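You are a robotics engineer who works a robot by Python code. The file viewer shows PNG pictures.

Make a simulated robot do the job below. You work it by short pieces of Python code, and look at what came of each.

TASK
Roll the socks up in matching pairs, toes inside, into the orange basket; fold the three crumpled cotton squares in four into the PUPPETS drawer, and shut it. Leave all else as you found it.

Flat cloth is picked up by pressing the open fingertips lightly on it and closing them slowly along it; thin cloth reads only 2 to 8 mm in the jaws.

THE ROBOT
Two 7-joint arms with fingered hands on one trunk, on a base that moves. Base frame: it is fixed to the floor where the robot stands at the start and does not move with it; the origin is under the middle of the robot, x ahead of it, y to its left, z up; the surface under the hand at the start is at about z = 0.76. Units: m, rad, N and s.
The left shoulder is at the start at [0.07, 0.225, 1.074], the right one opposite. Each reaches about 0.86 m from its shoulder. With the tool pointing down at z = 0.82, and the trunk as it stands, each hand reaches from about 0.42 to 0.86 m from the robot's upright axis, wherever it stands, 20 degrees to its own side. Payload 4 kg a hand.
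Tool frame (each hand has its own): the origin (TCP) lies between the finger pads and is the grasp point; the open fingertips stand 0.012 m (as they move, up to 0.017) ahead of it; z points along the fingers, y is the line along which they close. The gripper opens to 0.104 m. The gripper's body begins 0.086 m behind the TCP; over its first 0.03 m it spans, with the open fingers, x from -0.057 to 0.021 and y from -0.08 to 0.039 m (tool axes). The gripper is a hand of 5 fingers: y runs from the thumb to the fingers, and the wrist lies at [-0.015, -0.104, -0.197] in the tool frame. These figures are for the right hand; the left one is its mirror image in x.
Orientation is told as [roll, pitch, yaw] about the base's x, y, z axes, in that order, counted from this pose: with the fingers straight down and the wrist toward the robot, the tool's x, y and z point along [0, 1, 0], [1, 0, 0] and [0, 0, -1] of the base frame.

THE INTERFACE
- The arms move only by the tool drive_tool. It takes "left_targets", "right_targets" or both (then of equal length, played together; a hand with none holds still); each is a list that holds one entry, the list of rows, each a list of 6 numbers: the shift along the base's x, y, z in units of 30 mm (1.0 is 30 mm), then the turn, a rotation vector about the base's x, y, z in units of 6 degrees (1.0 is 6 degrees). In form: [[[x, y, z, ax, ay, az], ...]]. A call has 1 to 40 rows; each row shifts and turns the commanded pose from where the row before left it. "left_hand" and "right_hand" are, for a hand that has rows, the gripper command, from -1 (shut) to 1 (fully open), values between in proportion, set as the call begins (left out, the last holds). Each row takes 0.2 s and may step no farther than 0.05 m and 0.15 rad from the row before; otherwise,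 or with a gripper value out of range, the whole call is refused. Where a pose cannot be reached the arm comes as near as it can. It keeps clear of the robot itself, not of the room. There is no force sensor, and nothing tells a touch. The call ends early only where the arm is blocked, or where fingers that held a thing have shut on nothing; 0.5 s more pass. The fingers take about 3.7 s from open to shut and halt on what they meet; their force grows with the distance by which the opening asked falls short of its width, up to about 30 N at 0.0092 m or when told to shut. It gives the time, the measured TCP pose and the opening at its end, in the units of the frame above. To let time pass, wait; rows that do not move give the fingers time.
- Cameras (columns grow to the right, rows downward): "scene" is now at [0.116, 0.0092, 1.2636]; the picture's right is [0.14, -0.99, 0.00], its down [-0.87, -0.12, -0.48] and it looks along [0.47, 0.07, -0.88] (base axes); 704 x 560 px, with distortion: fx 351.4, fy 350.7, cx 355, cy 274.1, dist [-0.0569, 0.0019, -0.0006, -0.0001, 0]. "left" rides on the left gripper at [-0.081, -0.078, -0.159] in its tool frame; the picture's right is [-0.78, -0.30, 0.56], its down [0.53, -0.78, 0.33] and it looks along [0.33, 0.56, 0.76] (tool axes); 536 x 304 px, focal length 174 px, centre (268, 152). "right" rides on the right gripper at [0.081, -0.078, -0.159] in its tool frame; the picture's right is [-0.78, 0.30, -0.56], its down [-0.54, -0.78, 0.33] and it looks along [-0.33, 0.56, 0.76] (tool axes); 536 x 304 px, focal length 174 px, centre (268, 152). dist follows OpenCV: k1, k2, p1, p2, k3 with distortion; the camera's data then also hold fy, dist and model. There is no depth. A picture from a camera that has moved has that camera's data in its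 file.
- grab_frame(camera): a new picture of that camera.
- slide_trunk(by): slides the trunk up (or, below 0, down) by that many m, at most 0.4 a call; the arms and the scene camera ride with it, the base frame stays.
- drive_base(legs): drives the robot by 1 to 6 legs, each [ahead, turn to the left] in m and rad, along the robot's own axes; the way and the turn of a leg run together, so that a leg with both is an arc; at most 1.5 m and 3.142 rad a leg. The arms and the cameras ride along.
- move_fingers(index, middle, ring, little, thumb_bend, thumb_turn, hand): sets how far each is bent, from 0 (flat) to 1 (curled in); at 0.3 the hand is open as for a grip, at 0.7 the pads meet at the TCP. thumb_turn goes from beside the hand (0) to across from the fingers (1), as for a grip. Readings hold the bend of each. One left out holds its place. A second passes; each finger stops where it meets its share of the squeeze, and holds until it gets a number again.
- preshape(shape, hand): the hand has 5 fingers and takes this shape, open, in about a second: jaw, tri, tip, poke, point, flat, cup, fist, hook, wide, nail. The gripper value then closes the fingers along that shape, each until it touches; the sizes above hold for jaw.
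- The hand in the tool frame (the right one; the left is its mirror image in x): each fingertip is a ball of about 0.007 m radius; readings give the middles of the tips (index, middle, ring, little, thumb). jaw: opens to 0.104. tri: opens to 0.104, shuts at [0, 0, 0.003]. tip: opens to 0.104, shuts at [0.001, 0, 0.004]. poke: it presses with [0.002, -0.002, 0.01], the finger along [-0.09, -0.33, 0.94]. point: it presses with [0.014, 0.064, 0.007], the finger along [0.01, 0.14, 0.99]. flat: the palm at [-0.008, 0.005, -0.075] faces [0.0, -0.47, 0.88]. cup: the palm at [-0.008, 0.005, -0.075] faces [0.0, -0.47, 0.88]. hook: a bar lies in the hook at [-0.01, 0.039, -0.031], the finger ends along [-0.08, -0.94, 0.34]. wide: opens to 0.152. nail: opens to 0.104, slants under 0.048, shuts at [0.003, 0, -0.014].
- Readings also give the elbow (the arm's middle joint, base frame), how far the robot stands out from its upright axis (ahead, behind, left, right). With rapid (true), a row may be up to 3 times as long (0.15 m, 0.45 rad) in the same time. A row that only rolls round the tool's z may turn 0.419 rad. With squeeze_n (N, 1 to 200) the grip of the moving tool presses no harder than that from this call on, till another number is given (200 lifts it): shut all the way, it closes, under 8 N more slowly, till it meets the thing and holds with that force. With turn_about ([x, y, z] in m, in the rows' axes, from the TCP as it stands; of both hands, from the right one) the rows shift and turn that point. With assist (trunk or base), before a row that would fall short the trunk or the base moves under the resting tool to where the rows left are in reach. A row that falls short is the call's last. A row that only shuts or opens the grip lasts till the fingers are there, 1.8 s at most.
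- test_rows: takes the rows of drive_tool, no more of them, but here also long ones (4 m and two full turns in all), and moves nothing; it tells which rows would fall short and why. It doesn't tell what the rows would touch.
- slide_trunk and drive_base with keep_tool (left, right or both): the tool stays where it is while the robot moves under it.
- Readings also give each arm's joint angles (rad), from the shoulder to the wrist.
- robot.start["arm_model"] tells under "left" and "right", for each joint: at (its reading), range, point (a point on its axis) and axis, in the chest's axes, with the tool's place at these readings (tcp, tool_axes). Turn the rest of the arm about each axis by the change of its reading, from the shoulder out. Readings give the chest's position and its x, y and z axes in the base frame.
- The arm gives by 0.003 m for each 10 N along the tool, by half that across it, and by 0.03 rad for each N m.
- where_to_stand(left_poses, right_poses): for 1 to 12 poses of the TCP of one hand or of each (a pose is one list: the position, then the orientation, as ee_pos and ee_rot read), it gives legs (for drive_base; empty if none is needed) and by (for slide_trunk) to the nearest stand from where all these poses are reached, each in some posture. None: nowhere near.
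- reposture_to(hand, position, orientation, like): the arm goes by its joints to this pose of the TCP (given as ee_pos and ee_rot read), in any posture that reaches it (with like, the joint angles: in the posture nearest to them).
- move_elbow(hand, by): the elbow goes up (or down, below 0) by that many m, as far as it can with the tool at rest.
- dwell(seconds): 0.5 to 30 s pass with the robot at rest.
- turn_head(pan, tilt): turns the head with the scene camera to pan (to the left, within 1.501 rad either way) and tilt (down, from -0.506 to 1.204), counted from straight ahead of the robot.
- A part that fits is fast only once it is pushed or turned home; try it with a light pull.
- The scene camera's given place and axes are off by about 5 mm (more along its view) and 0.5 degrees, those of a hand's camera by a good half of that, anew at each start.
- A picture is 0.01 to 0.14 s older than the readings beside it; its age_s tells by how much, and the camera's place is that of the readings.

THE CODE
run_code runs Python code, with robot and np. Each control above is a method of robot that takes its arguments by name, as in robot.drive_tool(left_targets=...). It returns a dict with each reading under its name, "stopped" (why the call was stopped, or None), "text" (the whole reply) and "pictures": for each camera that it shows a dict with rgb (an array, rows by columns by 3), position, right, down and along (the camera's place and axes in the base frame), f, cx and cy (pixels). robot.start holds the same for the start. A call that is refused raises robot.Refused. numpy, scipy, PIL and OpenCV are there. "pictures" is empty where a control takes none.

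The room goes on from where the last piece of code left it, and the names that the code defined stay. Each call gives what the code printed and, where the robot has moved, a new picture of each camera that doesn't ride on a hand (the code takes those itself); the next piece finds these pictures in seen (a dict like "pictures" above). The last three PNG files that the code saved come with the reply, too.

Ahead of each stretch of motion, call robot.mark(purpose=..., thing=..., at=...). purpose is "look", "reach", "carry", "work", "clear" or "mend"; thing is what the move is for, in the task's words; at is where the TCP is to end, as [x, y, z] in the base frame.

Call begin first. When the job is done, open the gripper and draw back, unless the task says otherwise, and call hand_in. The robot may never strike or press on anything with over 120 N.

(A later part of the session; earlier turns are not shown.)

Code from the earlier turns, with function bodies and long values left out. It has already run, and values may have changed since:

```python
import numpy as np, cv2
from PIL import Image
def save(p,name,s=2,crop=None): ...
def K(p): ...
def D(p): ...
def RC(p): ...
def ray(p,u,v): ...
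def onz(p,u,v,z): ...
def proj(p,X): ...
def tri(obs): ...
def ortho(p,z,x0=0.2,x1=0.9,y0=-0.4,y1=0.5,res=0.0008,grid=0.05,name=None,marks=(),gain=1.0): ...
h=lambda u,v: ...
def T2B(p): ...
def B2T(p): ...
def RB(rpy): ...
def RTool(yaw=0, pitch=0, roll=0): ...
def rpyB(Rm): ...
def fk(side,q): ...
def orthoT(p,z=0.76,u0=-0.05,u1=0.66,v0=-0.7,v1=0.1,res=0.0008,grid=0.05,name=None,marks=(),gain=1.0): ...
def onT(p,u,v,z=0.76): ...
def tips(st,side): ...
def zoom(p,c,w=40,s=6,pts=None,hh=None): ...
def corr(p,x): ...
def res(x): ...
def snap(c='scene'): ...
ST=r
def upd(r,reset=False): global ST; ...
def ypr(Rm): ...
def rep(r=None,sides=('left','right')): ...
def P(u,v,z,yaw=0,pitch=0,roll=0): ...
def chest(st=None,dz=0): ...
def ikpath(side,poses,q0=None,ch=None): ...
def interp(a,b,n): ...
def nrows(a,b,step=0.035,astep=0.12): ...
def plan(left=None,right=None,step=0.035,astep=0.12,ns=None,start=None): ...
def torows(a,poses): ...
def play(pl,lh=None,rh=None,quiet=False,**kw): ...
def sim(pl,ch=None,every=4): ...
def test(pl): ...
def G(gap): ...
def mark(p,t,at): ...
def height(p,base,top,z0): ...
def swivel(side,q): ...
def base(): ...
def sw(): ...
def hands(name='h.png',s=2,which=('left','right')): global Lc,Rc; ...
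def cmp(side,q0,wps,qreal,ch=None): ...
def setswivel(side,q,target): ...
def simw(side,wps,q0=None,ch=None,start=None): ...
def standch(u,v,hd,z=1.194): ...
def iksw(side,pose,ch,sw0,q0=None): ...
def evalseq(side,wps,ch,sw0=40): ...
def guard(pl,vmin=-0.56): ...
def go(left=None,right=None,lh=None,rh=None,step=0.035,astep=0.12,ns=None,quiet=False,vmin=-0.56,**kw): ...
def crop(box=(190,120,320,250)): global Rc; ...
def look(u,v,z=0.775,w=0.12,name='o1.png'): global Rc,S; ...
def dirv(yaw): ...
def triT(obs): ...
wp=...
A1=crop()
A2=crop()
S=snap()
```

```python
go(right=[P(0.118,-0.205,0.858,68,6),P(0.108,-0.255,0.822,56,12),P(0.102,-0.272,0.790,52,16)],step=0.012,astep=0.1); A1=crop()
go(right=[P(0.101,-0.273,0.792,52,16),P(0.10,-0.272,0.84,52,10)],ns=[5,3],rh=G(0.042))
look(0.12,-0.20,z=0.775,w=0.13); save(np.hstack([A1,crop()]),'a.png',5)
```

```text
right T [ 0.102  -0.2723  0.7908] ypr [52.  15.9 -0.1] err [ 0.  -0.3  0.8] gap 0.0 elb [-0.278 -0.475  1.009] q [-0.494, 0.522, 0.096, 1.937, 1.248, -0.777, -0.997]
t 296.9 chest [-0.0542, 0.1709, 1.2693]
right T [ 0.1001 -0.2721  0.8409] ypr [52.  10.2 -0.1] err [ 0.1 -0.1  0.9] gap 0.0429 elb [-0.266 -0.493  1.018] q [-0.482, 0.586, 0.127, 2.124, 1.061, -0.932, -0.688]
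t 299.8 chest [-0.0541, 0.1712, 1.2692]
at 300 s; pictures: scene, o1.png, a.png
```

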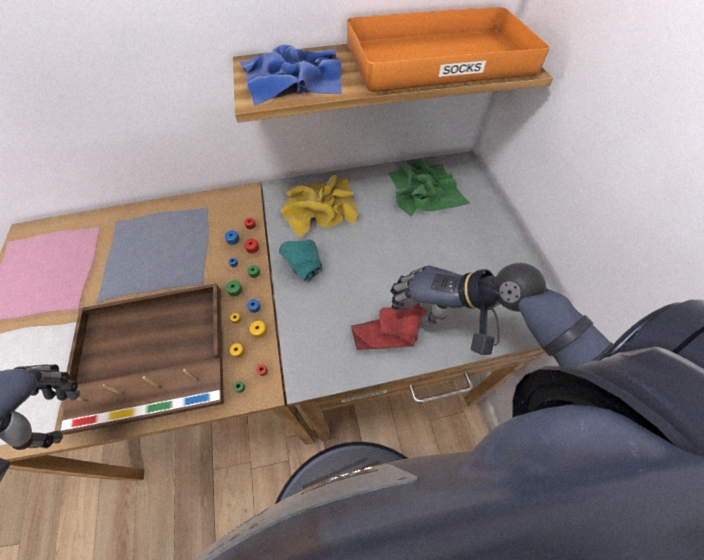

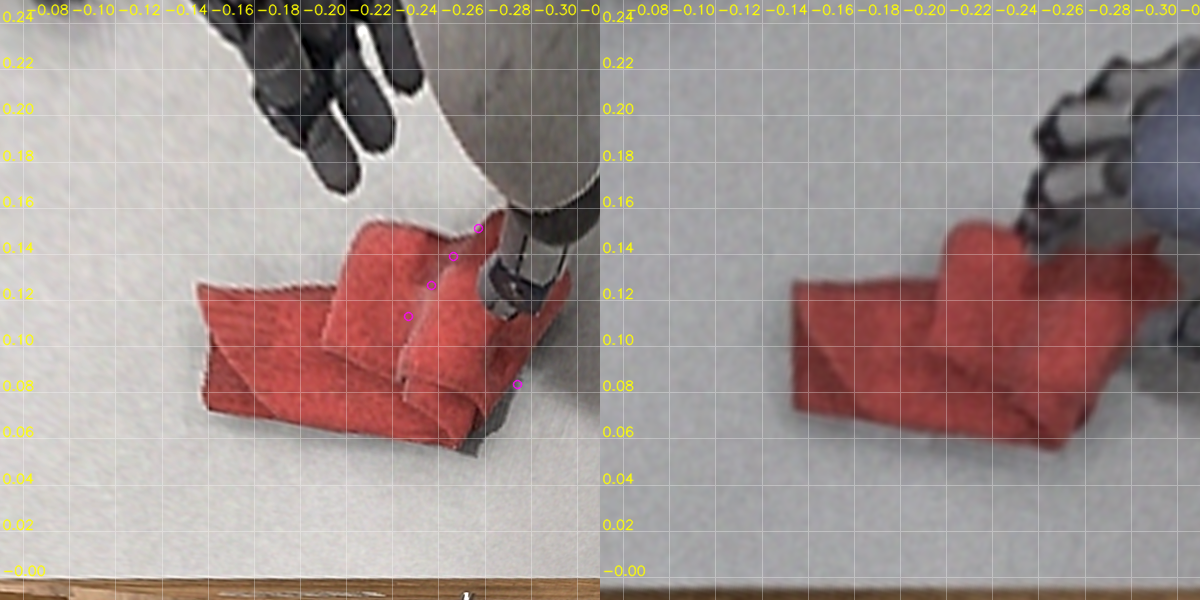

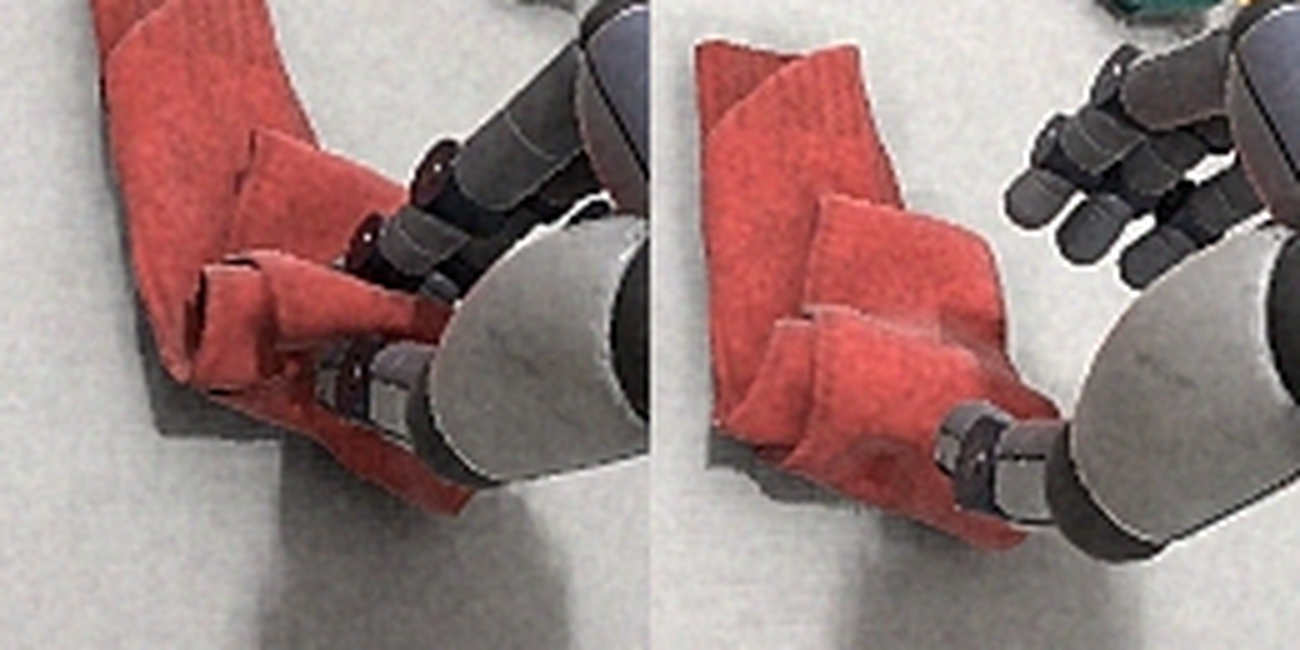

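```python
go(right=[P(0.108,-0.267,0.812,65,6),P(0.108,-0.267,0.781,65,6)],step=[0.016,0.009],quiet=True); A1=crop()
mark('work','red socks',P(0.10,-0.215,0.793))
go(right=[P(0.109,-0.264,0.779,65,8)],ns=[7],rh=-1,squeeze_n=15); A2=crop()
go(right=[P(0.108,-0.262,0.803,68,-4),P(0.104,-0.256,0.826,76,-32)],step=0.01,astep=0.1)
S=snap(); save(np.vstack([np.hstack([A1,A2]),np.hstack([crop(),S['rgb'][260:390,320:450]])]),'a.png',4)
```

```text
right T [ 0.1098 -0.2632  0.7814] ypr [64.9  8.   0. ] err [0.8 0.8 2.4] gap 0.0 elb [-0.222 -0.492  1.007] q [-0.318, 0.621, -0.042, 1.873, 1.208, -0.956, -0.99]
t 303.5 chest [-0.0546, 0.1714, 1.2685]
right T [ 0.1048 -0.2559  0.8261] ypr [ 76.  -32.2  -0.1] err [0.8 0.1 0.1] gap 0.0 elb [-0.095 -0.46   1.   ] q [0.178, 0.613, -0.511, 1.977, 0.674, -1.705, -0.496]
t 306.2 chest [-0.0542, 0.1709, 1.2684]
at 307 s; pictures: scene, a.png
```

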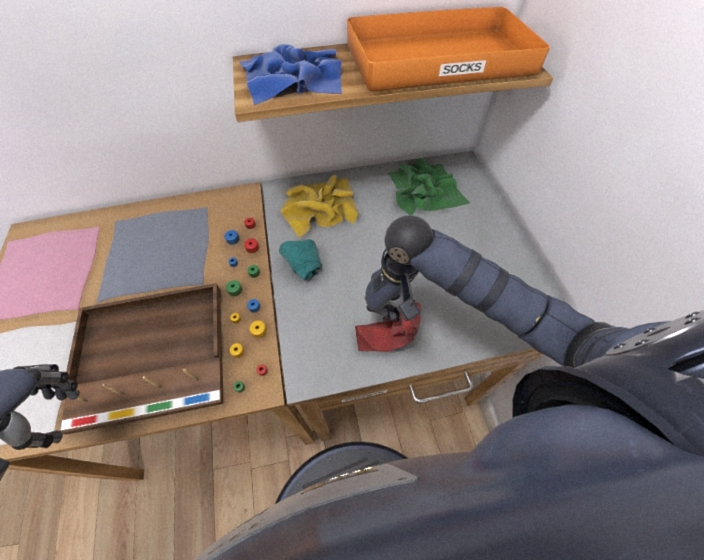

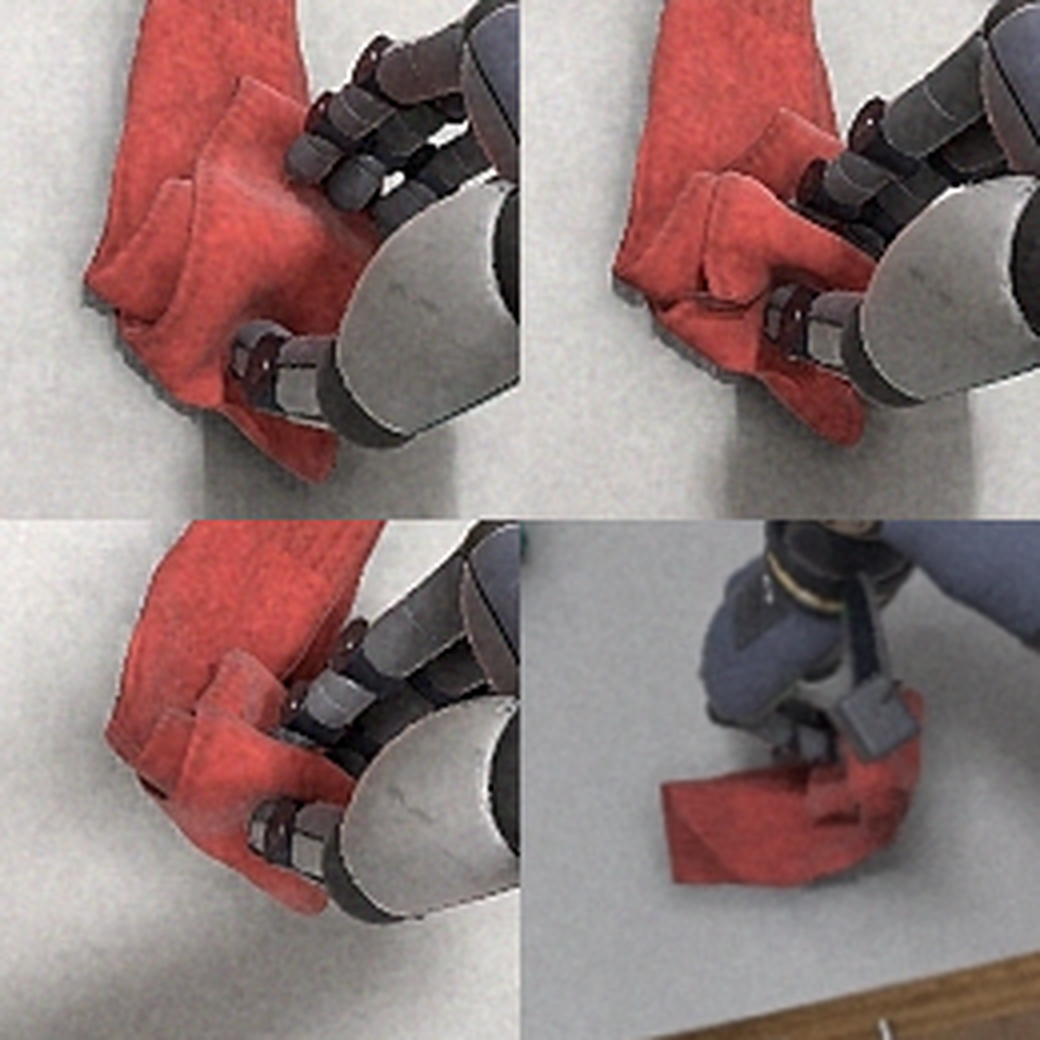

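```python
go(right=[P(0.101,-0.252,0.814,80,-50),P(0.097,-0.228,0.806,84,-52),P(0.095,-0.220,0.793,85,-50)],step=0.008,astep=0.09); A1=crop()
mark('clear','red socks',P(0.095,-0.21,0.835))
go(right=[P(0.095,-0.218,0.797,85,-46),P(0.095,-0.212,0.835,85,-24)],ns=[4,4],rh=G(0.028),quiet=True)
mark('reach','red socks',P(0.095,-0.24,0.785))
go(right=[P(0.093,-0.245,0.85,80,10)],ns=[6],rh=G(0.05)); sw()
look(0.10,-0.22,z=0.78,w=0.11); save(np.hstack([A1,crop()]),'a.png',5)
```

```text
right T [ 0.0948 -0.2193  0.7929] ypr [ 85.1 -49.9  -0.2] err [-0.2  0.7 -0.1] gap 0.0 elb [-0.056 -0.396  0.985] q [0.34, 0.433, -0.836, 1.775, 0.433, -1.873, -0.49]
t 312.8 chest [-0.0541, 0.1711, 1.2684]
right T [ 0.093  -0.2454  0.8497] ypr [79.9 10.2  0. ] err [-0.  -0.4 -0.3] gap 0.0494 elb [-0.199 -0.514  1.023] q [-0.265, 0.719, -0.028, 2.011, 1.375, -1.154, -1.054]
t 316.5 chest [-0.0543, 0.1707, 1.2684]
swivel [119.5, 55.3]
at 317 s; pictures: scene, o1.png, a.png
```

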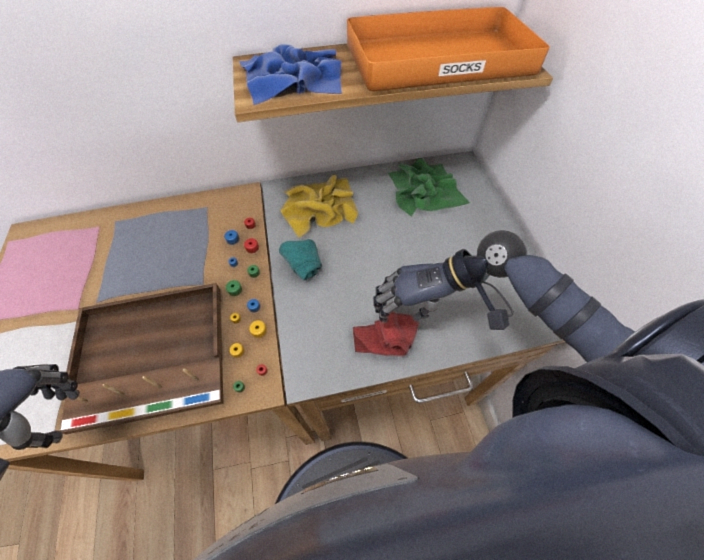

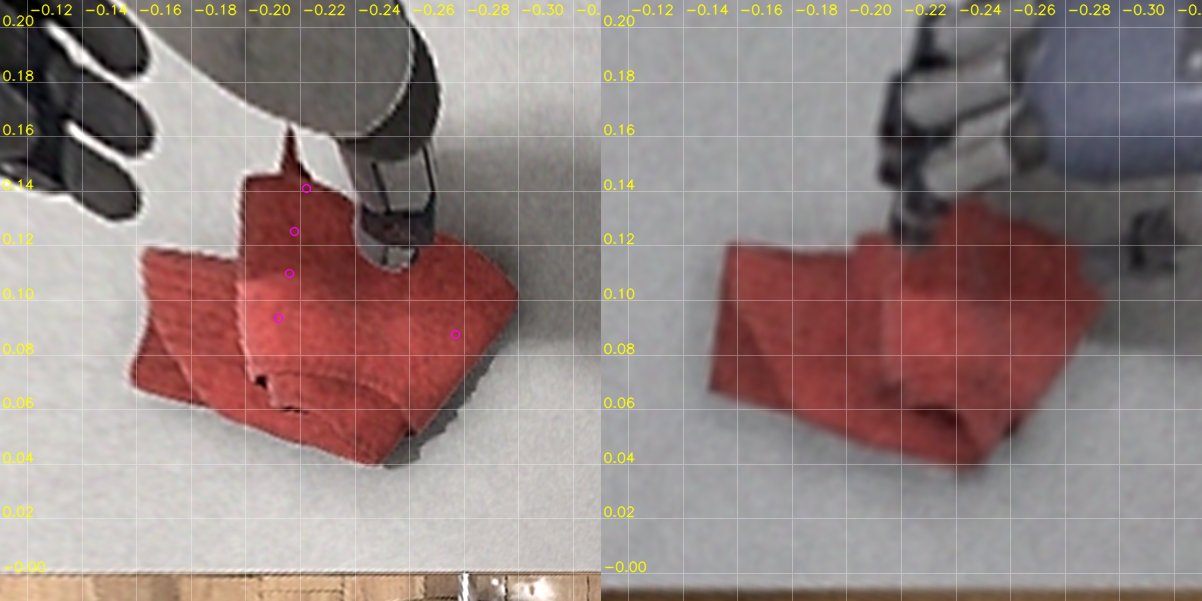

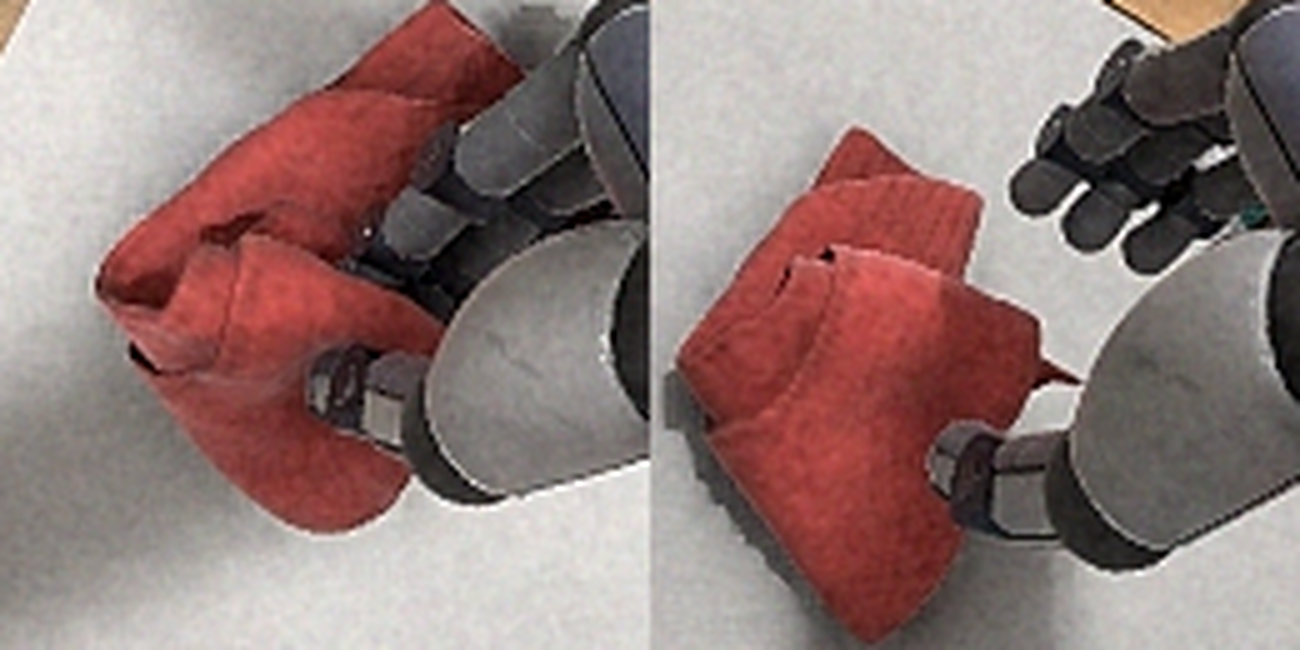

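```python
go(right=[P(0.098,-0.229,0.817,85,14),P(0.098,-0.229,0.785,85,14)],step=[0.016,0.009],rh=G(0.044),quiet=True); A1=crop()
mark('work','red socks',P(0.095,-0.24,0.793))
go(right=[P(0.098,-0.226,0.782,85,16)],ns=[7],rh=-1,squeeze_n=15); A2=crop()
go(right=[P(0.098,-0.230,0.800,85,2),P(0.096,-0.246,0.811,85,-30),P(0.095,-0.247,0.805,85,-52),P(0.095,-0.241,0.792,85,-54)],step=0.008,astep=0.1); A3=crop()
mark('clear','red socks',P(0.095,-0.23,0.835))
go(right=[P(0.095,-0.239,0.796,85,-50),P(0.095,-0.231,0.833,85,-28)],ns=[4,4],rh=G(0.028),quiet=True)
mark('reach','red socks',P(0.09,-0.255,0.785))
go(right=[P(0.092,-0.245,0.85,74,6)],ns=[6],rh=G(0.05)); sw()
look(0.10,-0.23,z=0.78,w=0.11); save(np.vstack([np.hstack([A1,A2]),np.hstack([A3,crop()])]),'a.png',4)
```

```text
right T [ 0.0982 -0.2253  0.7843] ypr [84.9 16.1 -0.4] err [0.2 0.7 2.3] gap 0.0003 elb [-0.19  -0.482  0.998] q [-0.192, 0.613, -0.126, 1.744, 1.48, -1.129, -1.384]
t 320.5 chest [-0.0547, 0.1712, 1.2684]
right T [ 0.0954 -0.2403  0.7917] ypr [ 85.1 -53.8   0.2] err [ 0.4  0.7 -0.3] gap 0.0 elb [-0.059 -0.399  0.985] q [0.326, 0.44, -0.824, 1.756, 0.393, -1.909, -0.524]
t 324.3 chest [-0.054, 0.1713, 1.269]
right T [ 0.0921 -0.2444  0.8494] ypr [73.8  5.9 -0.3] err [ 0.1  0.6 -0.6] gap 0.0494 elb [-0.205 -0.509  1.019] q [-0.284, 0.695, -0.028, 2.084, 1.203, -1.148, -0.871]
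t 328.5 chest [-0.0539, 0.1713, 1.2683]
swivel [119.4, 53.1]
at 328 s; pictures: scene, o1.png, a.png
```

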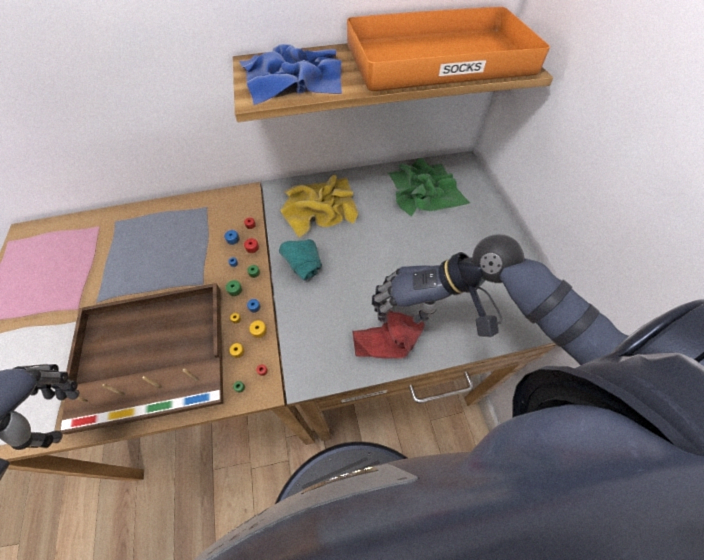

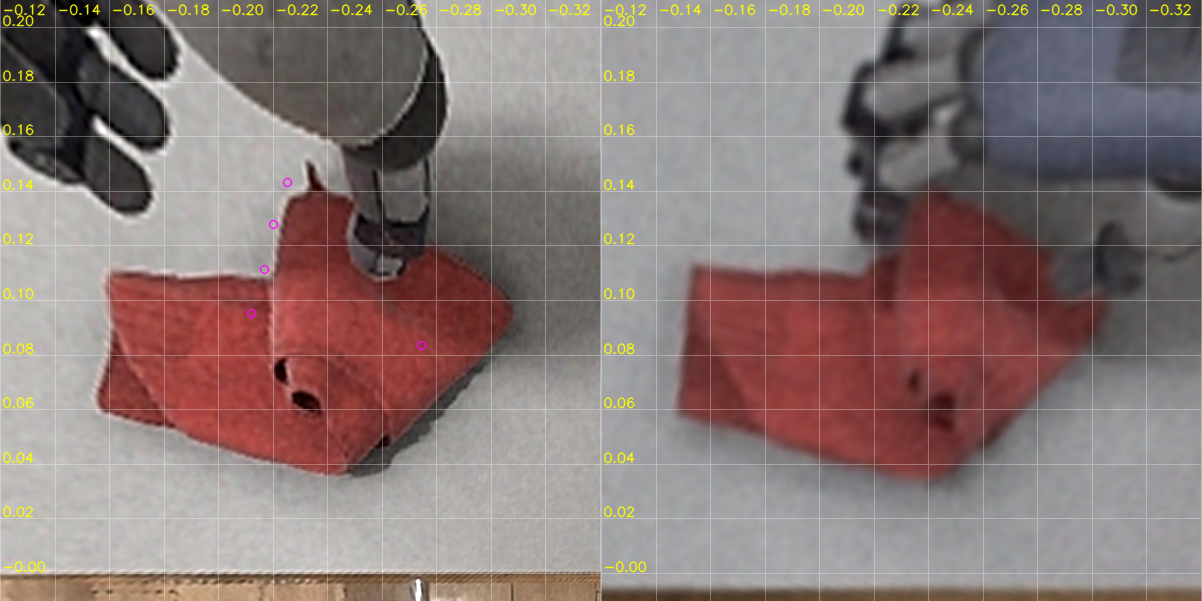

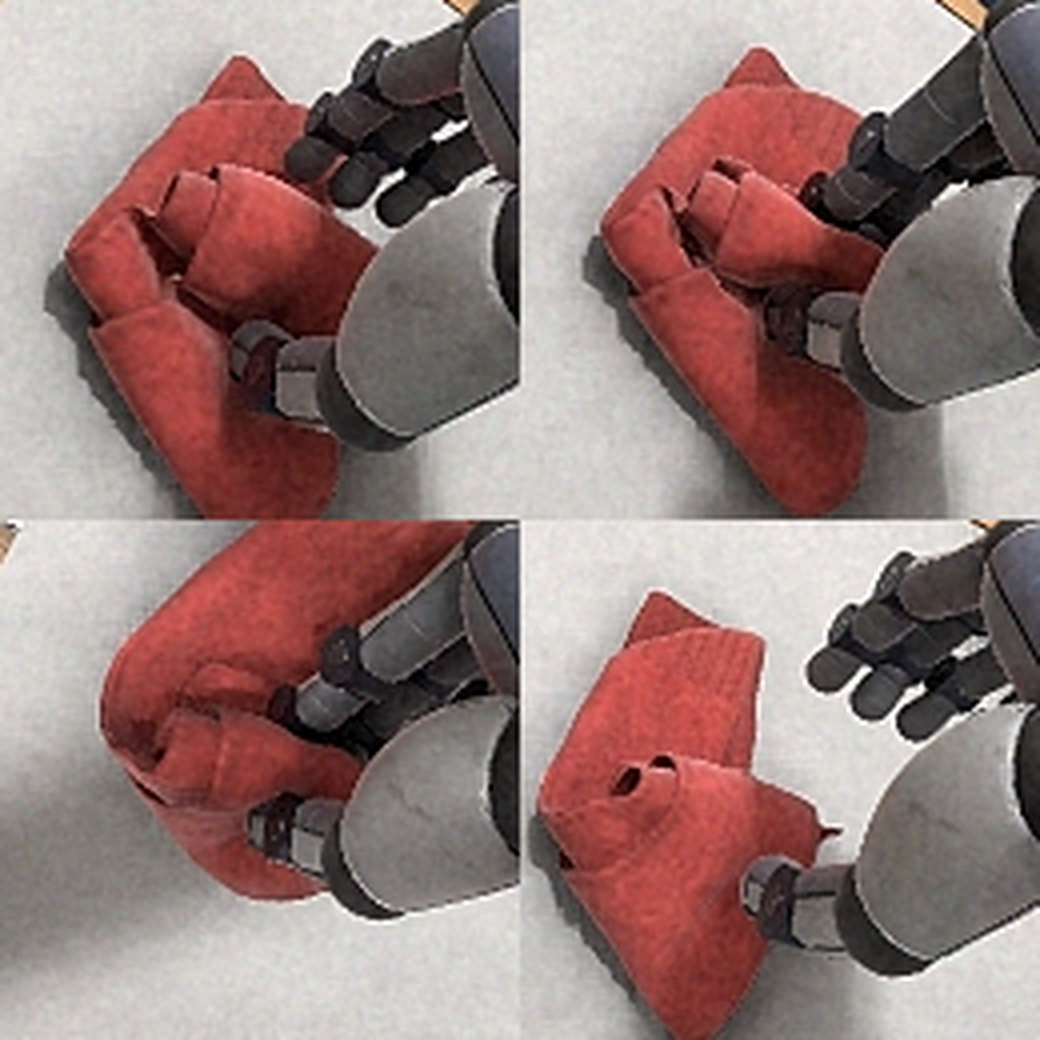

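```python
go(right=[P(0.088,-0.257,0.818,70,18),P(0.088,-0.257,0.785,70,18)],step=[0.016,0.009],rh=G(0.058),quiet=True); A1=crop()
mark('work','red socks',P(0.082,-0.207,0.797))
go(right=[P(0.090,-0.249,0.782,70,20)],ns=[9],rh=-1,squeeze_n=10); A2=crop()
go(right=[P(0.089,-0.244,0.800,72,4),P(0.086,-0.232,0.810,80,-26),P(0.083,-0.216,0.807,88,-50),P(0.082,-0.209,0.795,90,-53)],step=0.008,astep=0.1); A3=crop()
mark('clear','red socks',P(0.082,-0.2,0.84))
go(right=[P(0.082,-0.207,0.799,90,-49),P(0.082,-0.200,0.838,88,-26)],ns=[5,4],rh=G(0.034),quiet=True)
mark('reach','red socks',P(0.085,-0.225,0.785))
go(right=[P(0.083,-0.225,0.855,80,10)],ns=[6],rh=G(0.058)); sw()
look(0.09,-0.21,z=0.782,w=0.11); save(np.vstack([np.hstack([A1,A2]),np.hstack([A3,crop()])]),'a.png',4)
```

```text
right T [ 0.0895 -0.2489  0.783 ] ypr [70.  19.8 -0.4] err [-0.5  0.1  1. ] gap 0.0 elb [-0.249 -0.477  1.001] q [-0.394, 0.548, 0.042, 1.813, 1.504, -0.969, -1.365]
t 332.7 chest [-0.0543, 0.1711, 1.2683]
right T [ 0.0818 -0.2082  0.7951] ypr [ 90. -53.   0.] err [-0.2  0.8  0.1] gap 0.0 elb [-0.063 -0.38   0.977] q [0.321, 0.379, -0.871, 1.784, 0.347, -1.937, -0.545]
t 336.6 chest [-0.0542, 0.1714, 1.2686]
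right T [ 0.0825 -0.2237  0.8553] ypr [80.  10.   0.1] err [-0.5  1.3  0.3] gap 0.0572 elb [-0.207 -0.491  1.006] q [-0.264, 0.627, -0.019, 2.068, 1.276, -1.22, -1.004]
t 340.8 chest [-0.0543, 0.1707, 1.2695]
swivel [119.4, 48.2]
at 341 s; pictures: scene, o1.png, a.png
```

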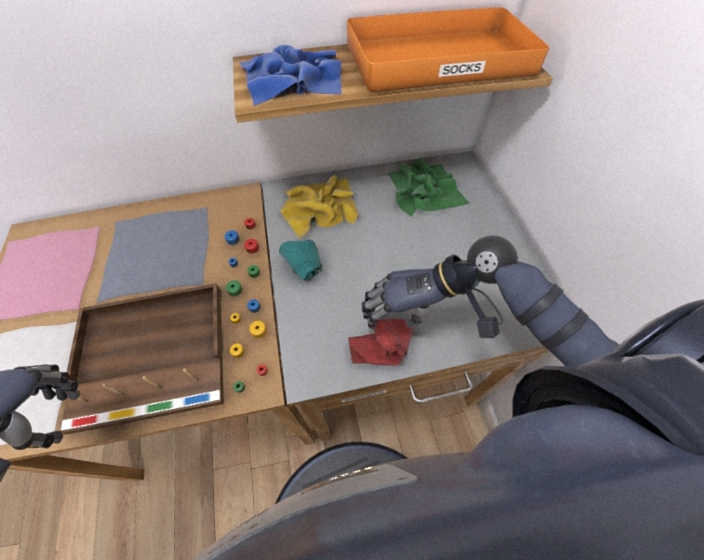

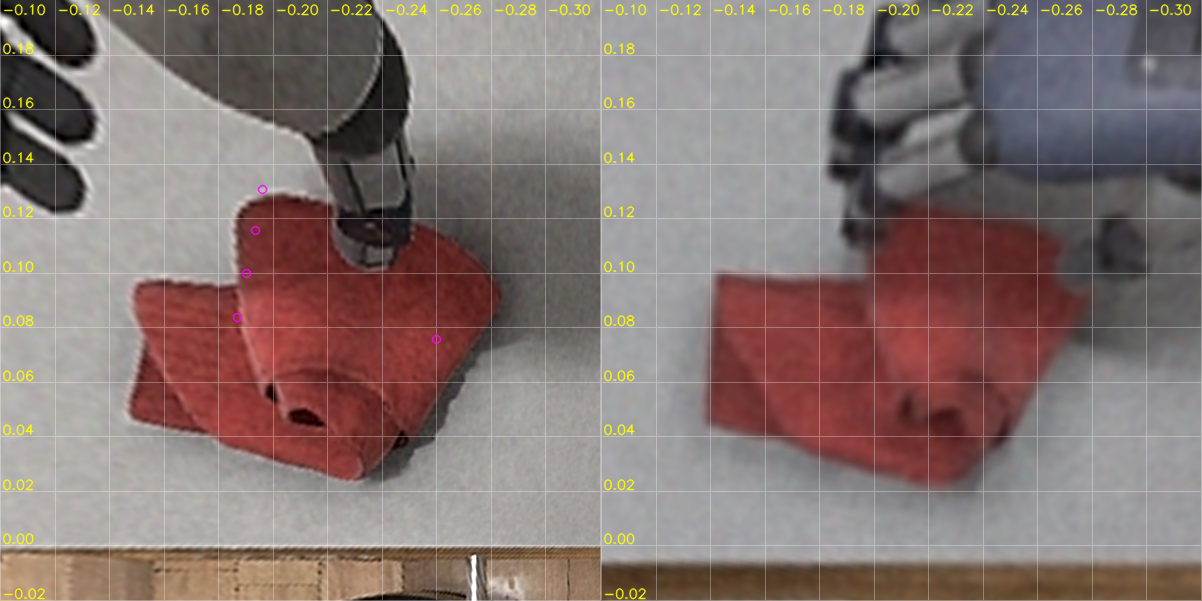

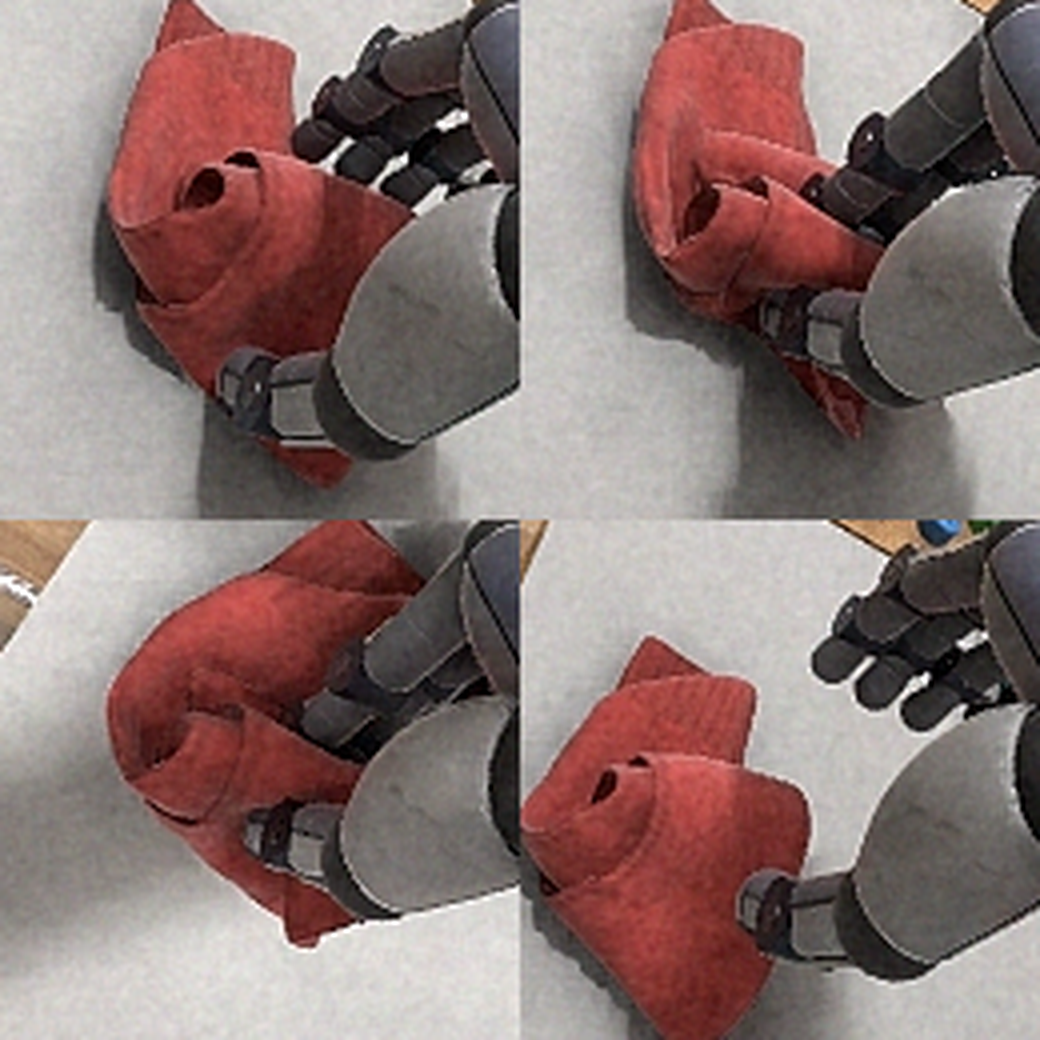

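```python
go(right=[P(0.082,-0.236,0.822,78,18),P(0.082,-0.236,0.785,78,18)],step=[0.016,0.009],rh=G(0.066),quiet=True); A1=crop()
mark('work','red socks',P(0.082,-0.178,0.798))
go(right=[P(0.083,-0.226,0.781,78,21)],ns=[10],rh=-1,squeeze_n=10); A2=crop()
go(right=[P(0.083,-0.221,0.801,80,4),P(0.082,-0.206,0.813,84,-26),P(0.081,-0.186,0.810,90,-50),P(0.081,-0.176,0.797,92,-53)],step=0.008,astep=0.1); A3=crop()
mark('clear','red socks',P(0.081,-0.168,0.84))
go(right=[P(0.081,-0.174,0.801,92,-49),P(0.081,-0.167,0.84,90,-26)],ns=[5,4],rh=G(0.036),quiet=True)
mark('reach','red socks',P(0.083,-0.195,0.785))
go(right=[P(0.083,-0.20,0.858,84,10)],ns=[6],rh=G(0.064)); sw()
look(0.09,-0.19,z=0.782,w=0.11); save(np.vstack([np.hstack([A1,A2]),np.hstack([A3,crop()])]),'a.png',4)
```

```text
right T [ 0.0832 -0.2251  0.7817] ypr [77.9 20.8  0. ] err [0.2 0.9 0.7] gap 0.007 elb [-0.234 -0.462  0.989] q [-0.321, 0.506, 0.009, 1.773, 1.494, -1.098, -1.433]
t 345.6 chest [-0.0543, 0.1711, 1.2695]
right T [ 0.0808 -0.1742  0.7968] ypr [ 92.  -53.3  -0.2] err [-0.2  1.8 -0.2] gap 0.006 elb [-0.059 -0.348  0.97 ] q [0.342, 0.284, -0.897, 1.735, 0.291, -1.963, -0.559]
t 349.8 chest [-0.0542, 0.1713, 1.2684]
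right T [ 0.0828 -0.1986  0.8582] ypr [83.8 10.3 -0.1] err [-0.2  1.4  0.2] gap 0.0629 elb [-0.197 -0.465  0.987] q [-0.197, 0.543, -0.051, 2.066, 1.223, -1.318, -1.016]
t 354.0 chest [-0.0543, 0.1707, 1.2685]
swivel [119.5, 40.7]
at 354 s; pictures: scene, o1.png, a.png
```

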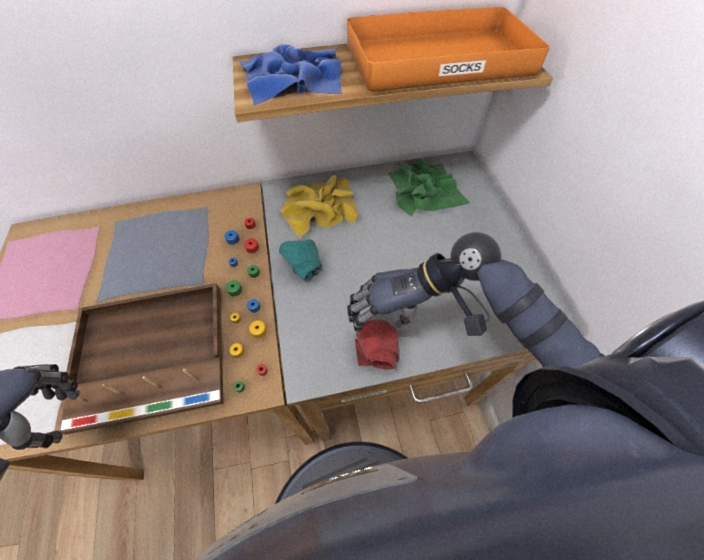

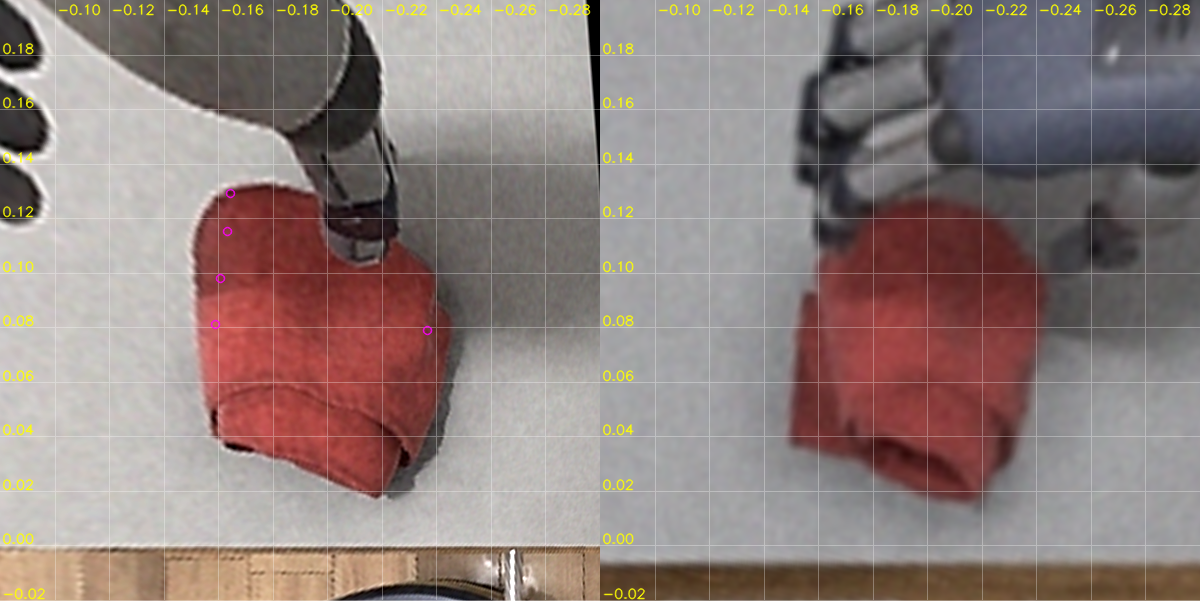

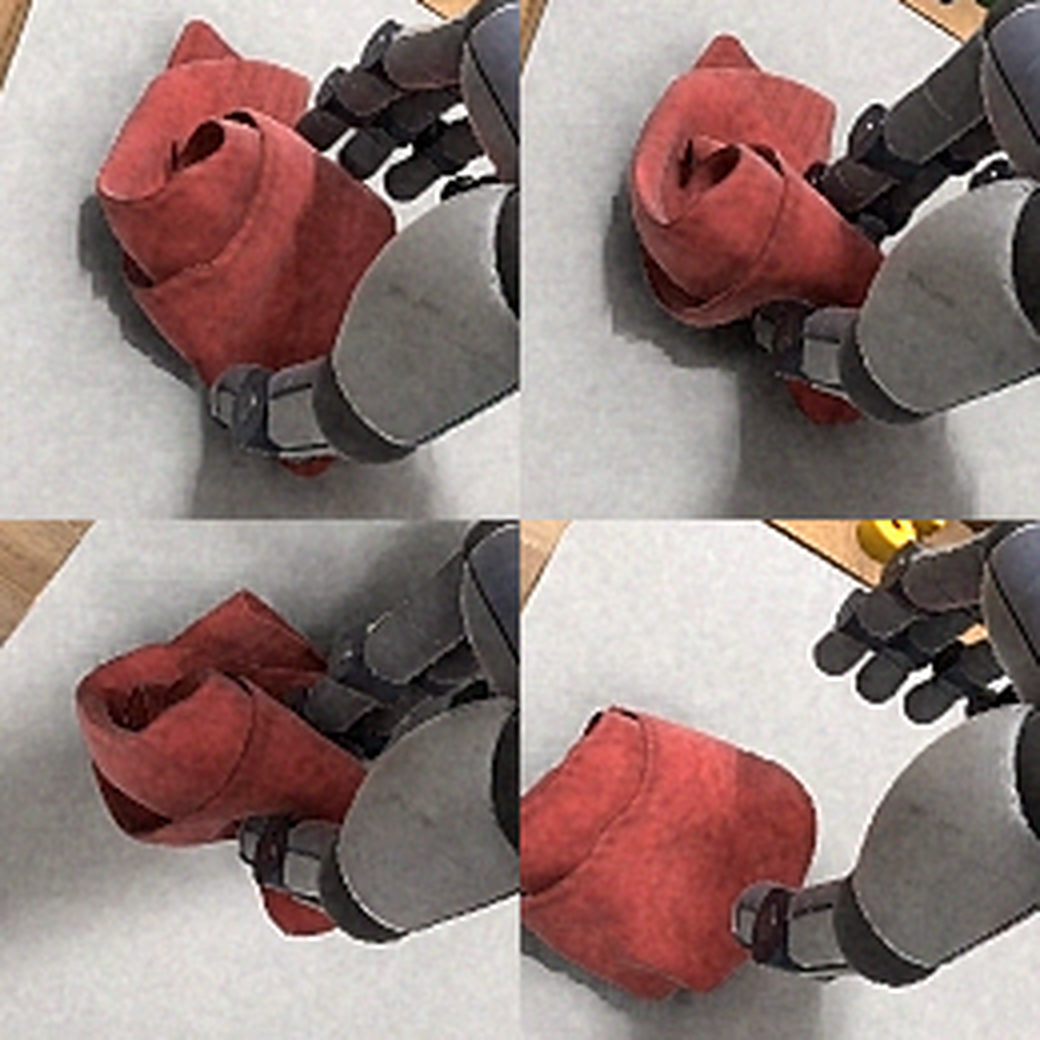

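```python
pick=[P(0.080,-0.200,0.825,84,16),P(0.080,-0.200,0.784,84,16),P(0.080,-0.194,0.781,84,17)]
carry=[P(0.082,-0.195,0.815,82,17),P(0.16,-0.24,0.93,50,20),P(0.28,-0.33,1.12,10,28),P(0.36,-0.41,1.215,-8,28),P(0.505,-0.47,1.21,-10,14)]
simw('right',pick+carry+[P(0.515,-0.47,1.132,-10,8)])
go(right=pick[:2],step=[0.016,0.009],rh=G(0.078),quiet=True); A1=crop()
go(right=pick[2:],ns=[12],rh=-1,squeeze_n=10); A2=crop()
mark('carry','red socks',P(0.515,-0.47,1.132))
go(right=carry[:2],step=[0.012,0.025]); S=snap()
save(np.hstack([A1,A2,crop()]),'a.png',4)
```

```text
[ 0.08  -0.2    0.825] [84. 16.  0.] q [-0.25  0.5  -0.02  1.94  1.33 -1.24 -1.22] sw 41.3 elb [-0.21 -0.46  0.98] minv -0.463 wr [ 0.08 -0.36  0.99] 
  [ 0.08  -0.2    0.784] [84. 16.  0.] q [-0.24  0.47 -0.06  1.82  1.33 -1.2  -1.34] sw 40.7 elb [-0.22 -0.45  0.98] minv -0.454 wr [ 0.08 -0.36  0.94] 
  [ 0.08  -0.194  0.781] [84. 17.  0.] q [-0.24  0.45 -0.06  1.8   1.34 -1.19 -1.36] sw 39.8 elb [-0.22 -0.44  0.98] minv -0.442 wr [ 0.08 -0.35  0.94] 
  [ 0.082 -0.195  0.815] [82. 17.  0.] q [-0.26  0.48 -0.03  1.91  1.32 -1.21 -1.24] sw 40.1 elb [-0.22 -0.45  0.98] minv -0.450 wr [ 0.07 -0.35  0.97] 
  [ 0.16 -0.24  0.93] [50. 20.  0.] q [-0.25  0.43  0.22  2.19  1.07 -1.14 -0.62] sw 33.4 elb [-0.22 -0.44  0.98] minv -0.452 wr [ 0.07 -0.38  1.08] 
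  [ 0.28 -0.33  1.12] [10. 28.  0.] q [ 0.26  0.46  0.29  2.28  0.53 -1.45  0.1 ] sw 19.9 elb [-0.07 -0.43  0.99] minv -0.441 wr [ 0.1  -0.38  1.25] 
  [ 0.36  -0.41   1.215] [-8. 28.  0.] q [ 0.69  0.57  0.16  1.97  0.31 -1.59  0.22] sw 18.3 elb [ 0.03 -0.44  1.07] minv -0.440 wr [ 0.17 -0.4   1.34] 
  [ 0.505 -0.47   1.21 ] [-10.  14.   0.] q [ 1.23  0.55 -0.06  1.    0.27 -1.37  0.02] sw 13.2 elb [ 0.11 -0.42  1.19] minv -0.439 wr [ 0.36 -0.46  1.38] 
  [ 0.515 -0.47   1.132] [-10.   8.   0.] q [ 1.19  0.53 -0.06  0.85  0.28 -1.28  0.  ] sw 14.1 elb [ 0.11 -0.41  1.18] minv -0.415 wr [ 0.38 -0.46  1.31] 
right T [ 0.0799 -0.1916  0.7824] ypr [83.6 17.1 -0.2] err [-0.1  2.4  1.4] gap 0.0031 elb [-0.216 -0.444  0.976] q [-0.244, 0.461, -0.07, 1.81, 1.339, -1.176, -1.347]
t 359.1 chest [-0.0543, 0.1712, 1.2685]
right T [ 0.1602 -0.2374  0.9309] ypr [50.  20.1 -0.2] err [0.2 2.6 0.9] gap 0.0003 elb [-0.22  -0.442  0.976] q [-0.25, 0.435, 0.213, 2.197, 1.066, -1.133, -0.618]
t 361.6 chest [-0.054, 0.1712, 1.2686]
at 362 s; pictures: scene, a.png
```

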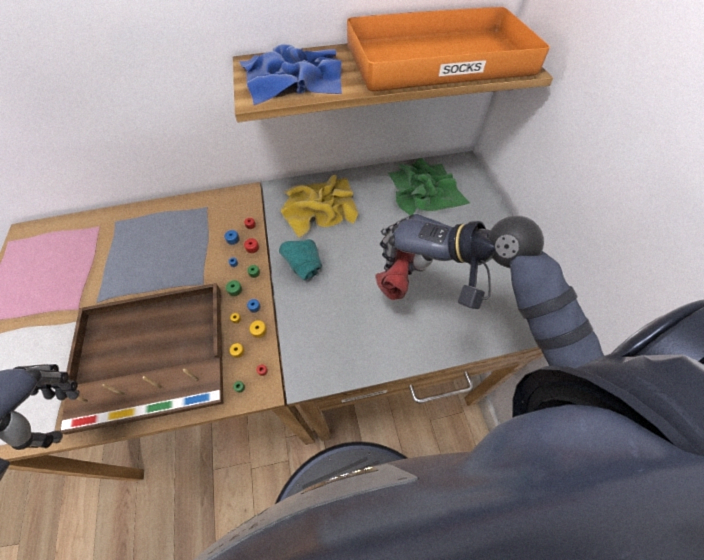

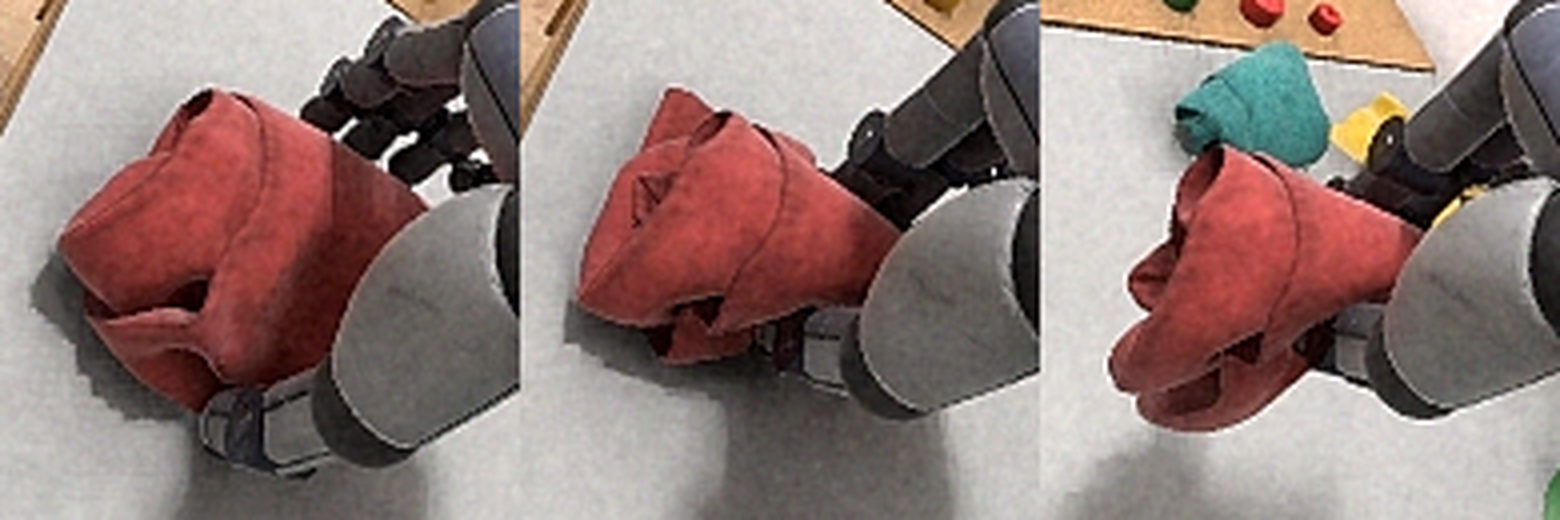

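```python
Rc=snap('right')
pts=[T2B([0.16,-0.24,z]) for z in (0.93,0.90,0.87,0.84)]
Image.fromarray(np.hstack([zoom(S,(400,270),50,7,pts),zoom(dict(Rc,rgb=np.clip(Rc['rgb']*1.5,0,255).astype(np.uint8)),(240,200),50,7,pts)])).save('a.png')
```

```text
at 363 s; pictures: a.png
```

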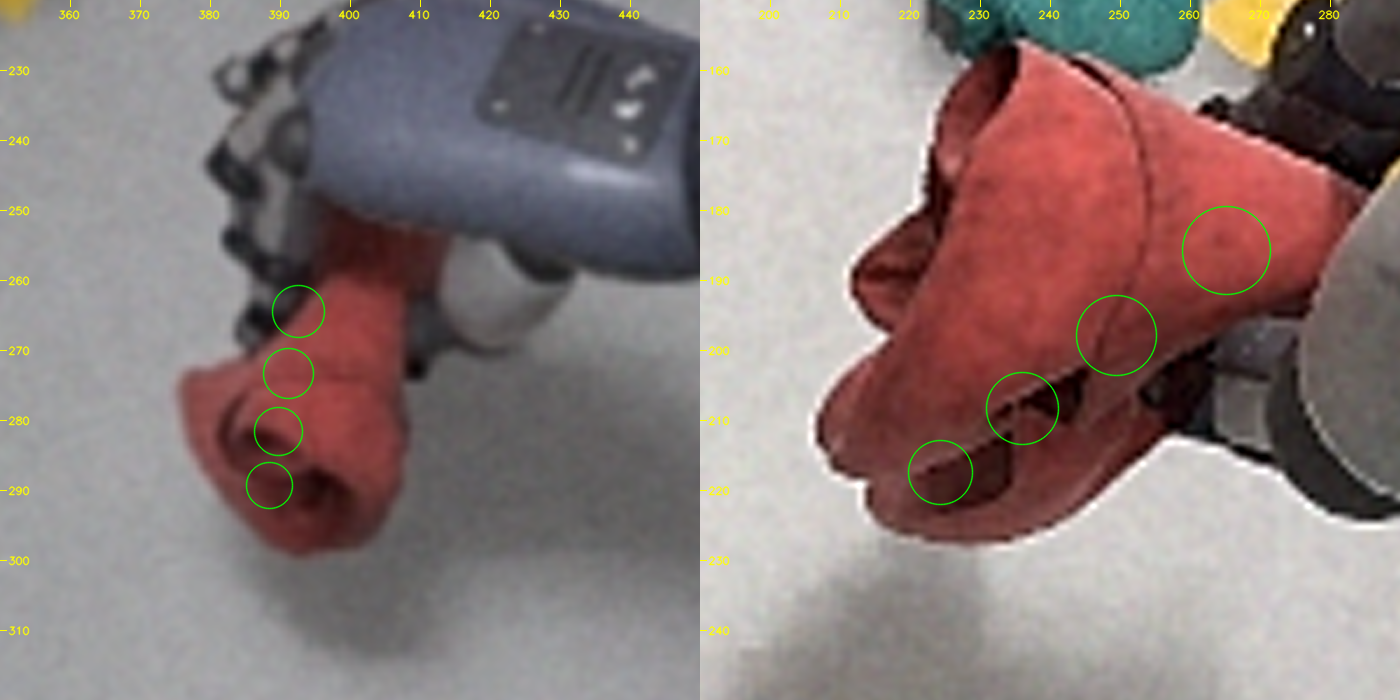

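```python
print(triT([(S,376,273),(Rc,212,190)]))
carry=[P(0.28,-0.33,1.12,10,28),P(0.35,-0.40,1.228,-8,28),P(0.48,-0.46,1.228,-10,20),P(0.535,-0.472,1.19,-10,16)]
simw('right',carry+[P(0.515,-0.47,1.132,-10,10)])
go(right=carry,step=[0.035,0.035,0.03,0.02])
hands(which=('right',)); S=snap(); save(S,'a.png',4,(340,0,600,150))
```

```text
(array([ 0.1527, -0.2121,  0.8835]), [0.021, 0.021])
  [ 0.28 -0.33  1.12] [10. 28.  0.] q [ 0.26  0.47  0.29  2.28  0.53 -1.45  0.1 ] sw 20.0 elb [-0.07 -0.43  0.99] minv -0.441 wr [ 0.1  -0.38  1.25] 
  [ 0.35  -0.4    1.228] [-8. 28.  0.] q [ 0.72  0.58  0.14  2.01  0.31 -1.65  0.24] sw 18.7 elb [ 0.03 -0.44  1.08] minv -0.440 wr [ 0.16 -0.39  1.35] 
  [ 0.48  -0.46   1.228] [-10.  20.   0.] q [ 1.1   0.58 -0.01  1.27  0.29 -1.41  0.08] sw 15.2 elb [ 0.09 -0.43  1.16] minv -0.439 wr [ 0.31 -0.45  1.38] 
  [ 0.535 -0.472  1.19 ] [-10.  16.   0.] q [ 1.27  0.53 -0.07  0.85  0.26 -1.21 -0.  ] sw 12.8 elb [ 0.11 -0.41  1.2 ] minv -0.423 wr [ 0.38 -0.46  1.35] 
  [ 0.515 -0.47   1.132] [-10.  10.   0.] q [ 1.15  0.54 -0.05  0.9   0.28 -1.27  0.02] sw 14.9 elb [ 0.1  -0.41  1.17] minv -0.412 wr [ 0.38 -0.46  1.31] 
right T [ 0.5349 -0.4697  1.1894] ypr [-10.1  15.9  -0.3] err [-0.1  2.3 -0.6] gap 0.0 elb [ 0.112 -0.406  1.2  ] q [1.26, 0.522, -0.068, 0.859, 0.253, -1.215, 0.002]
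t 367.7 chest [-0.0538, 0.1714, 1.2689]
at 368 s; pictures: scene, h.png, a.png
```

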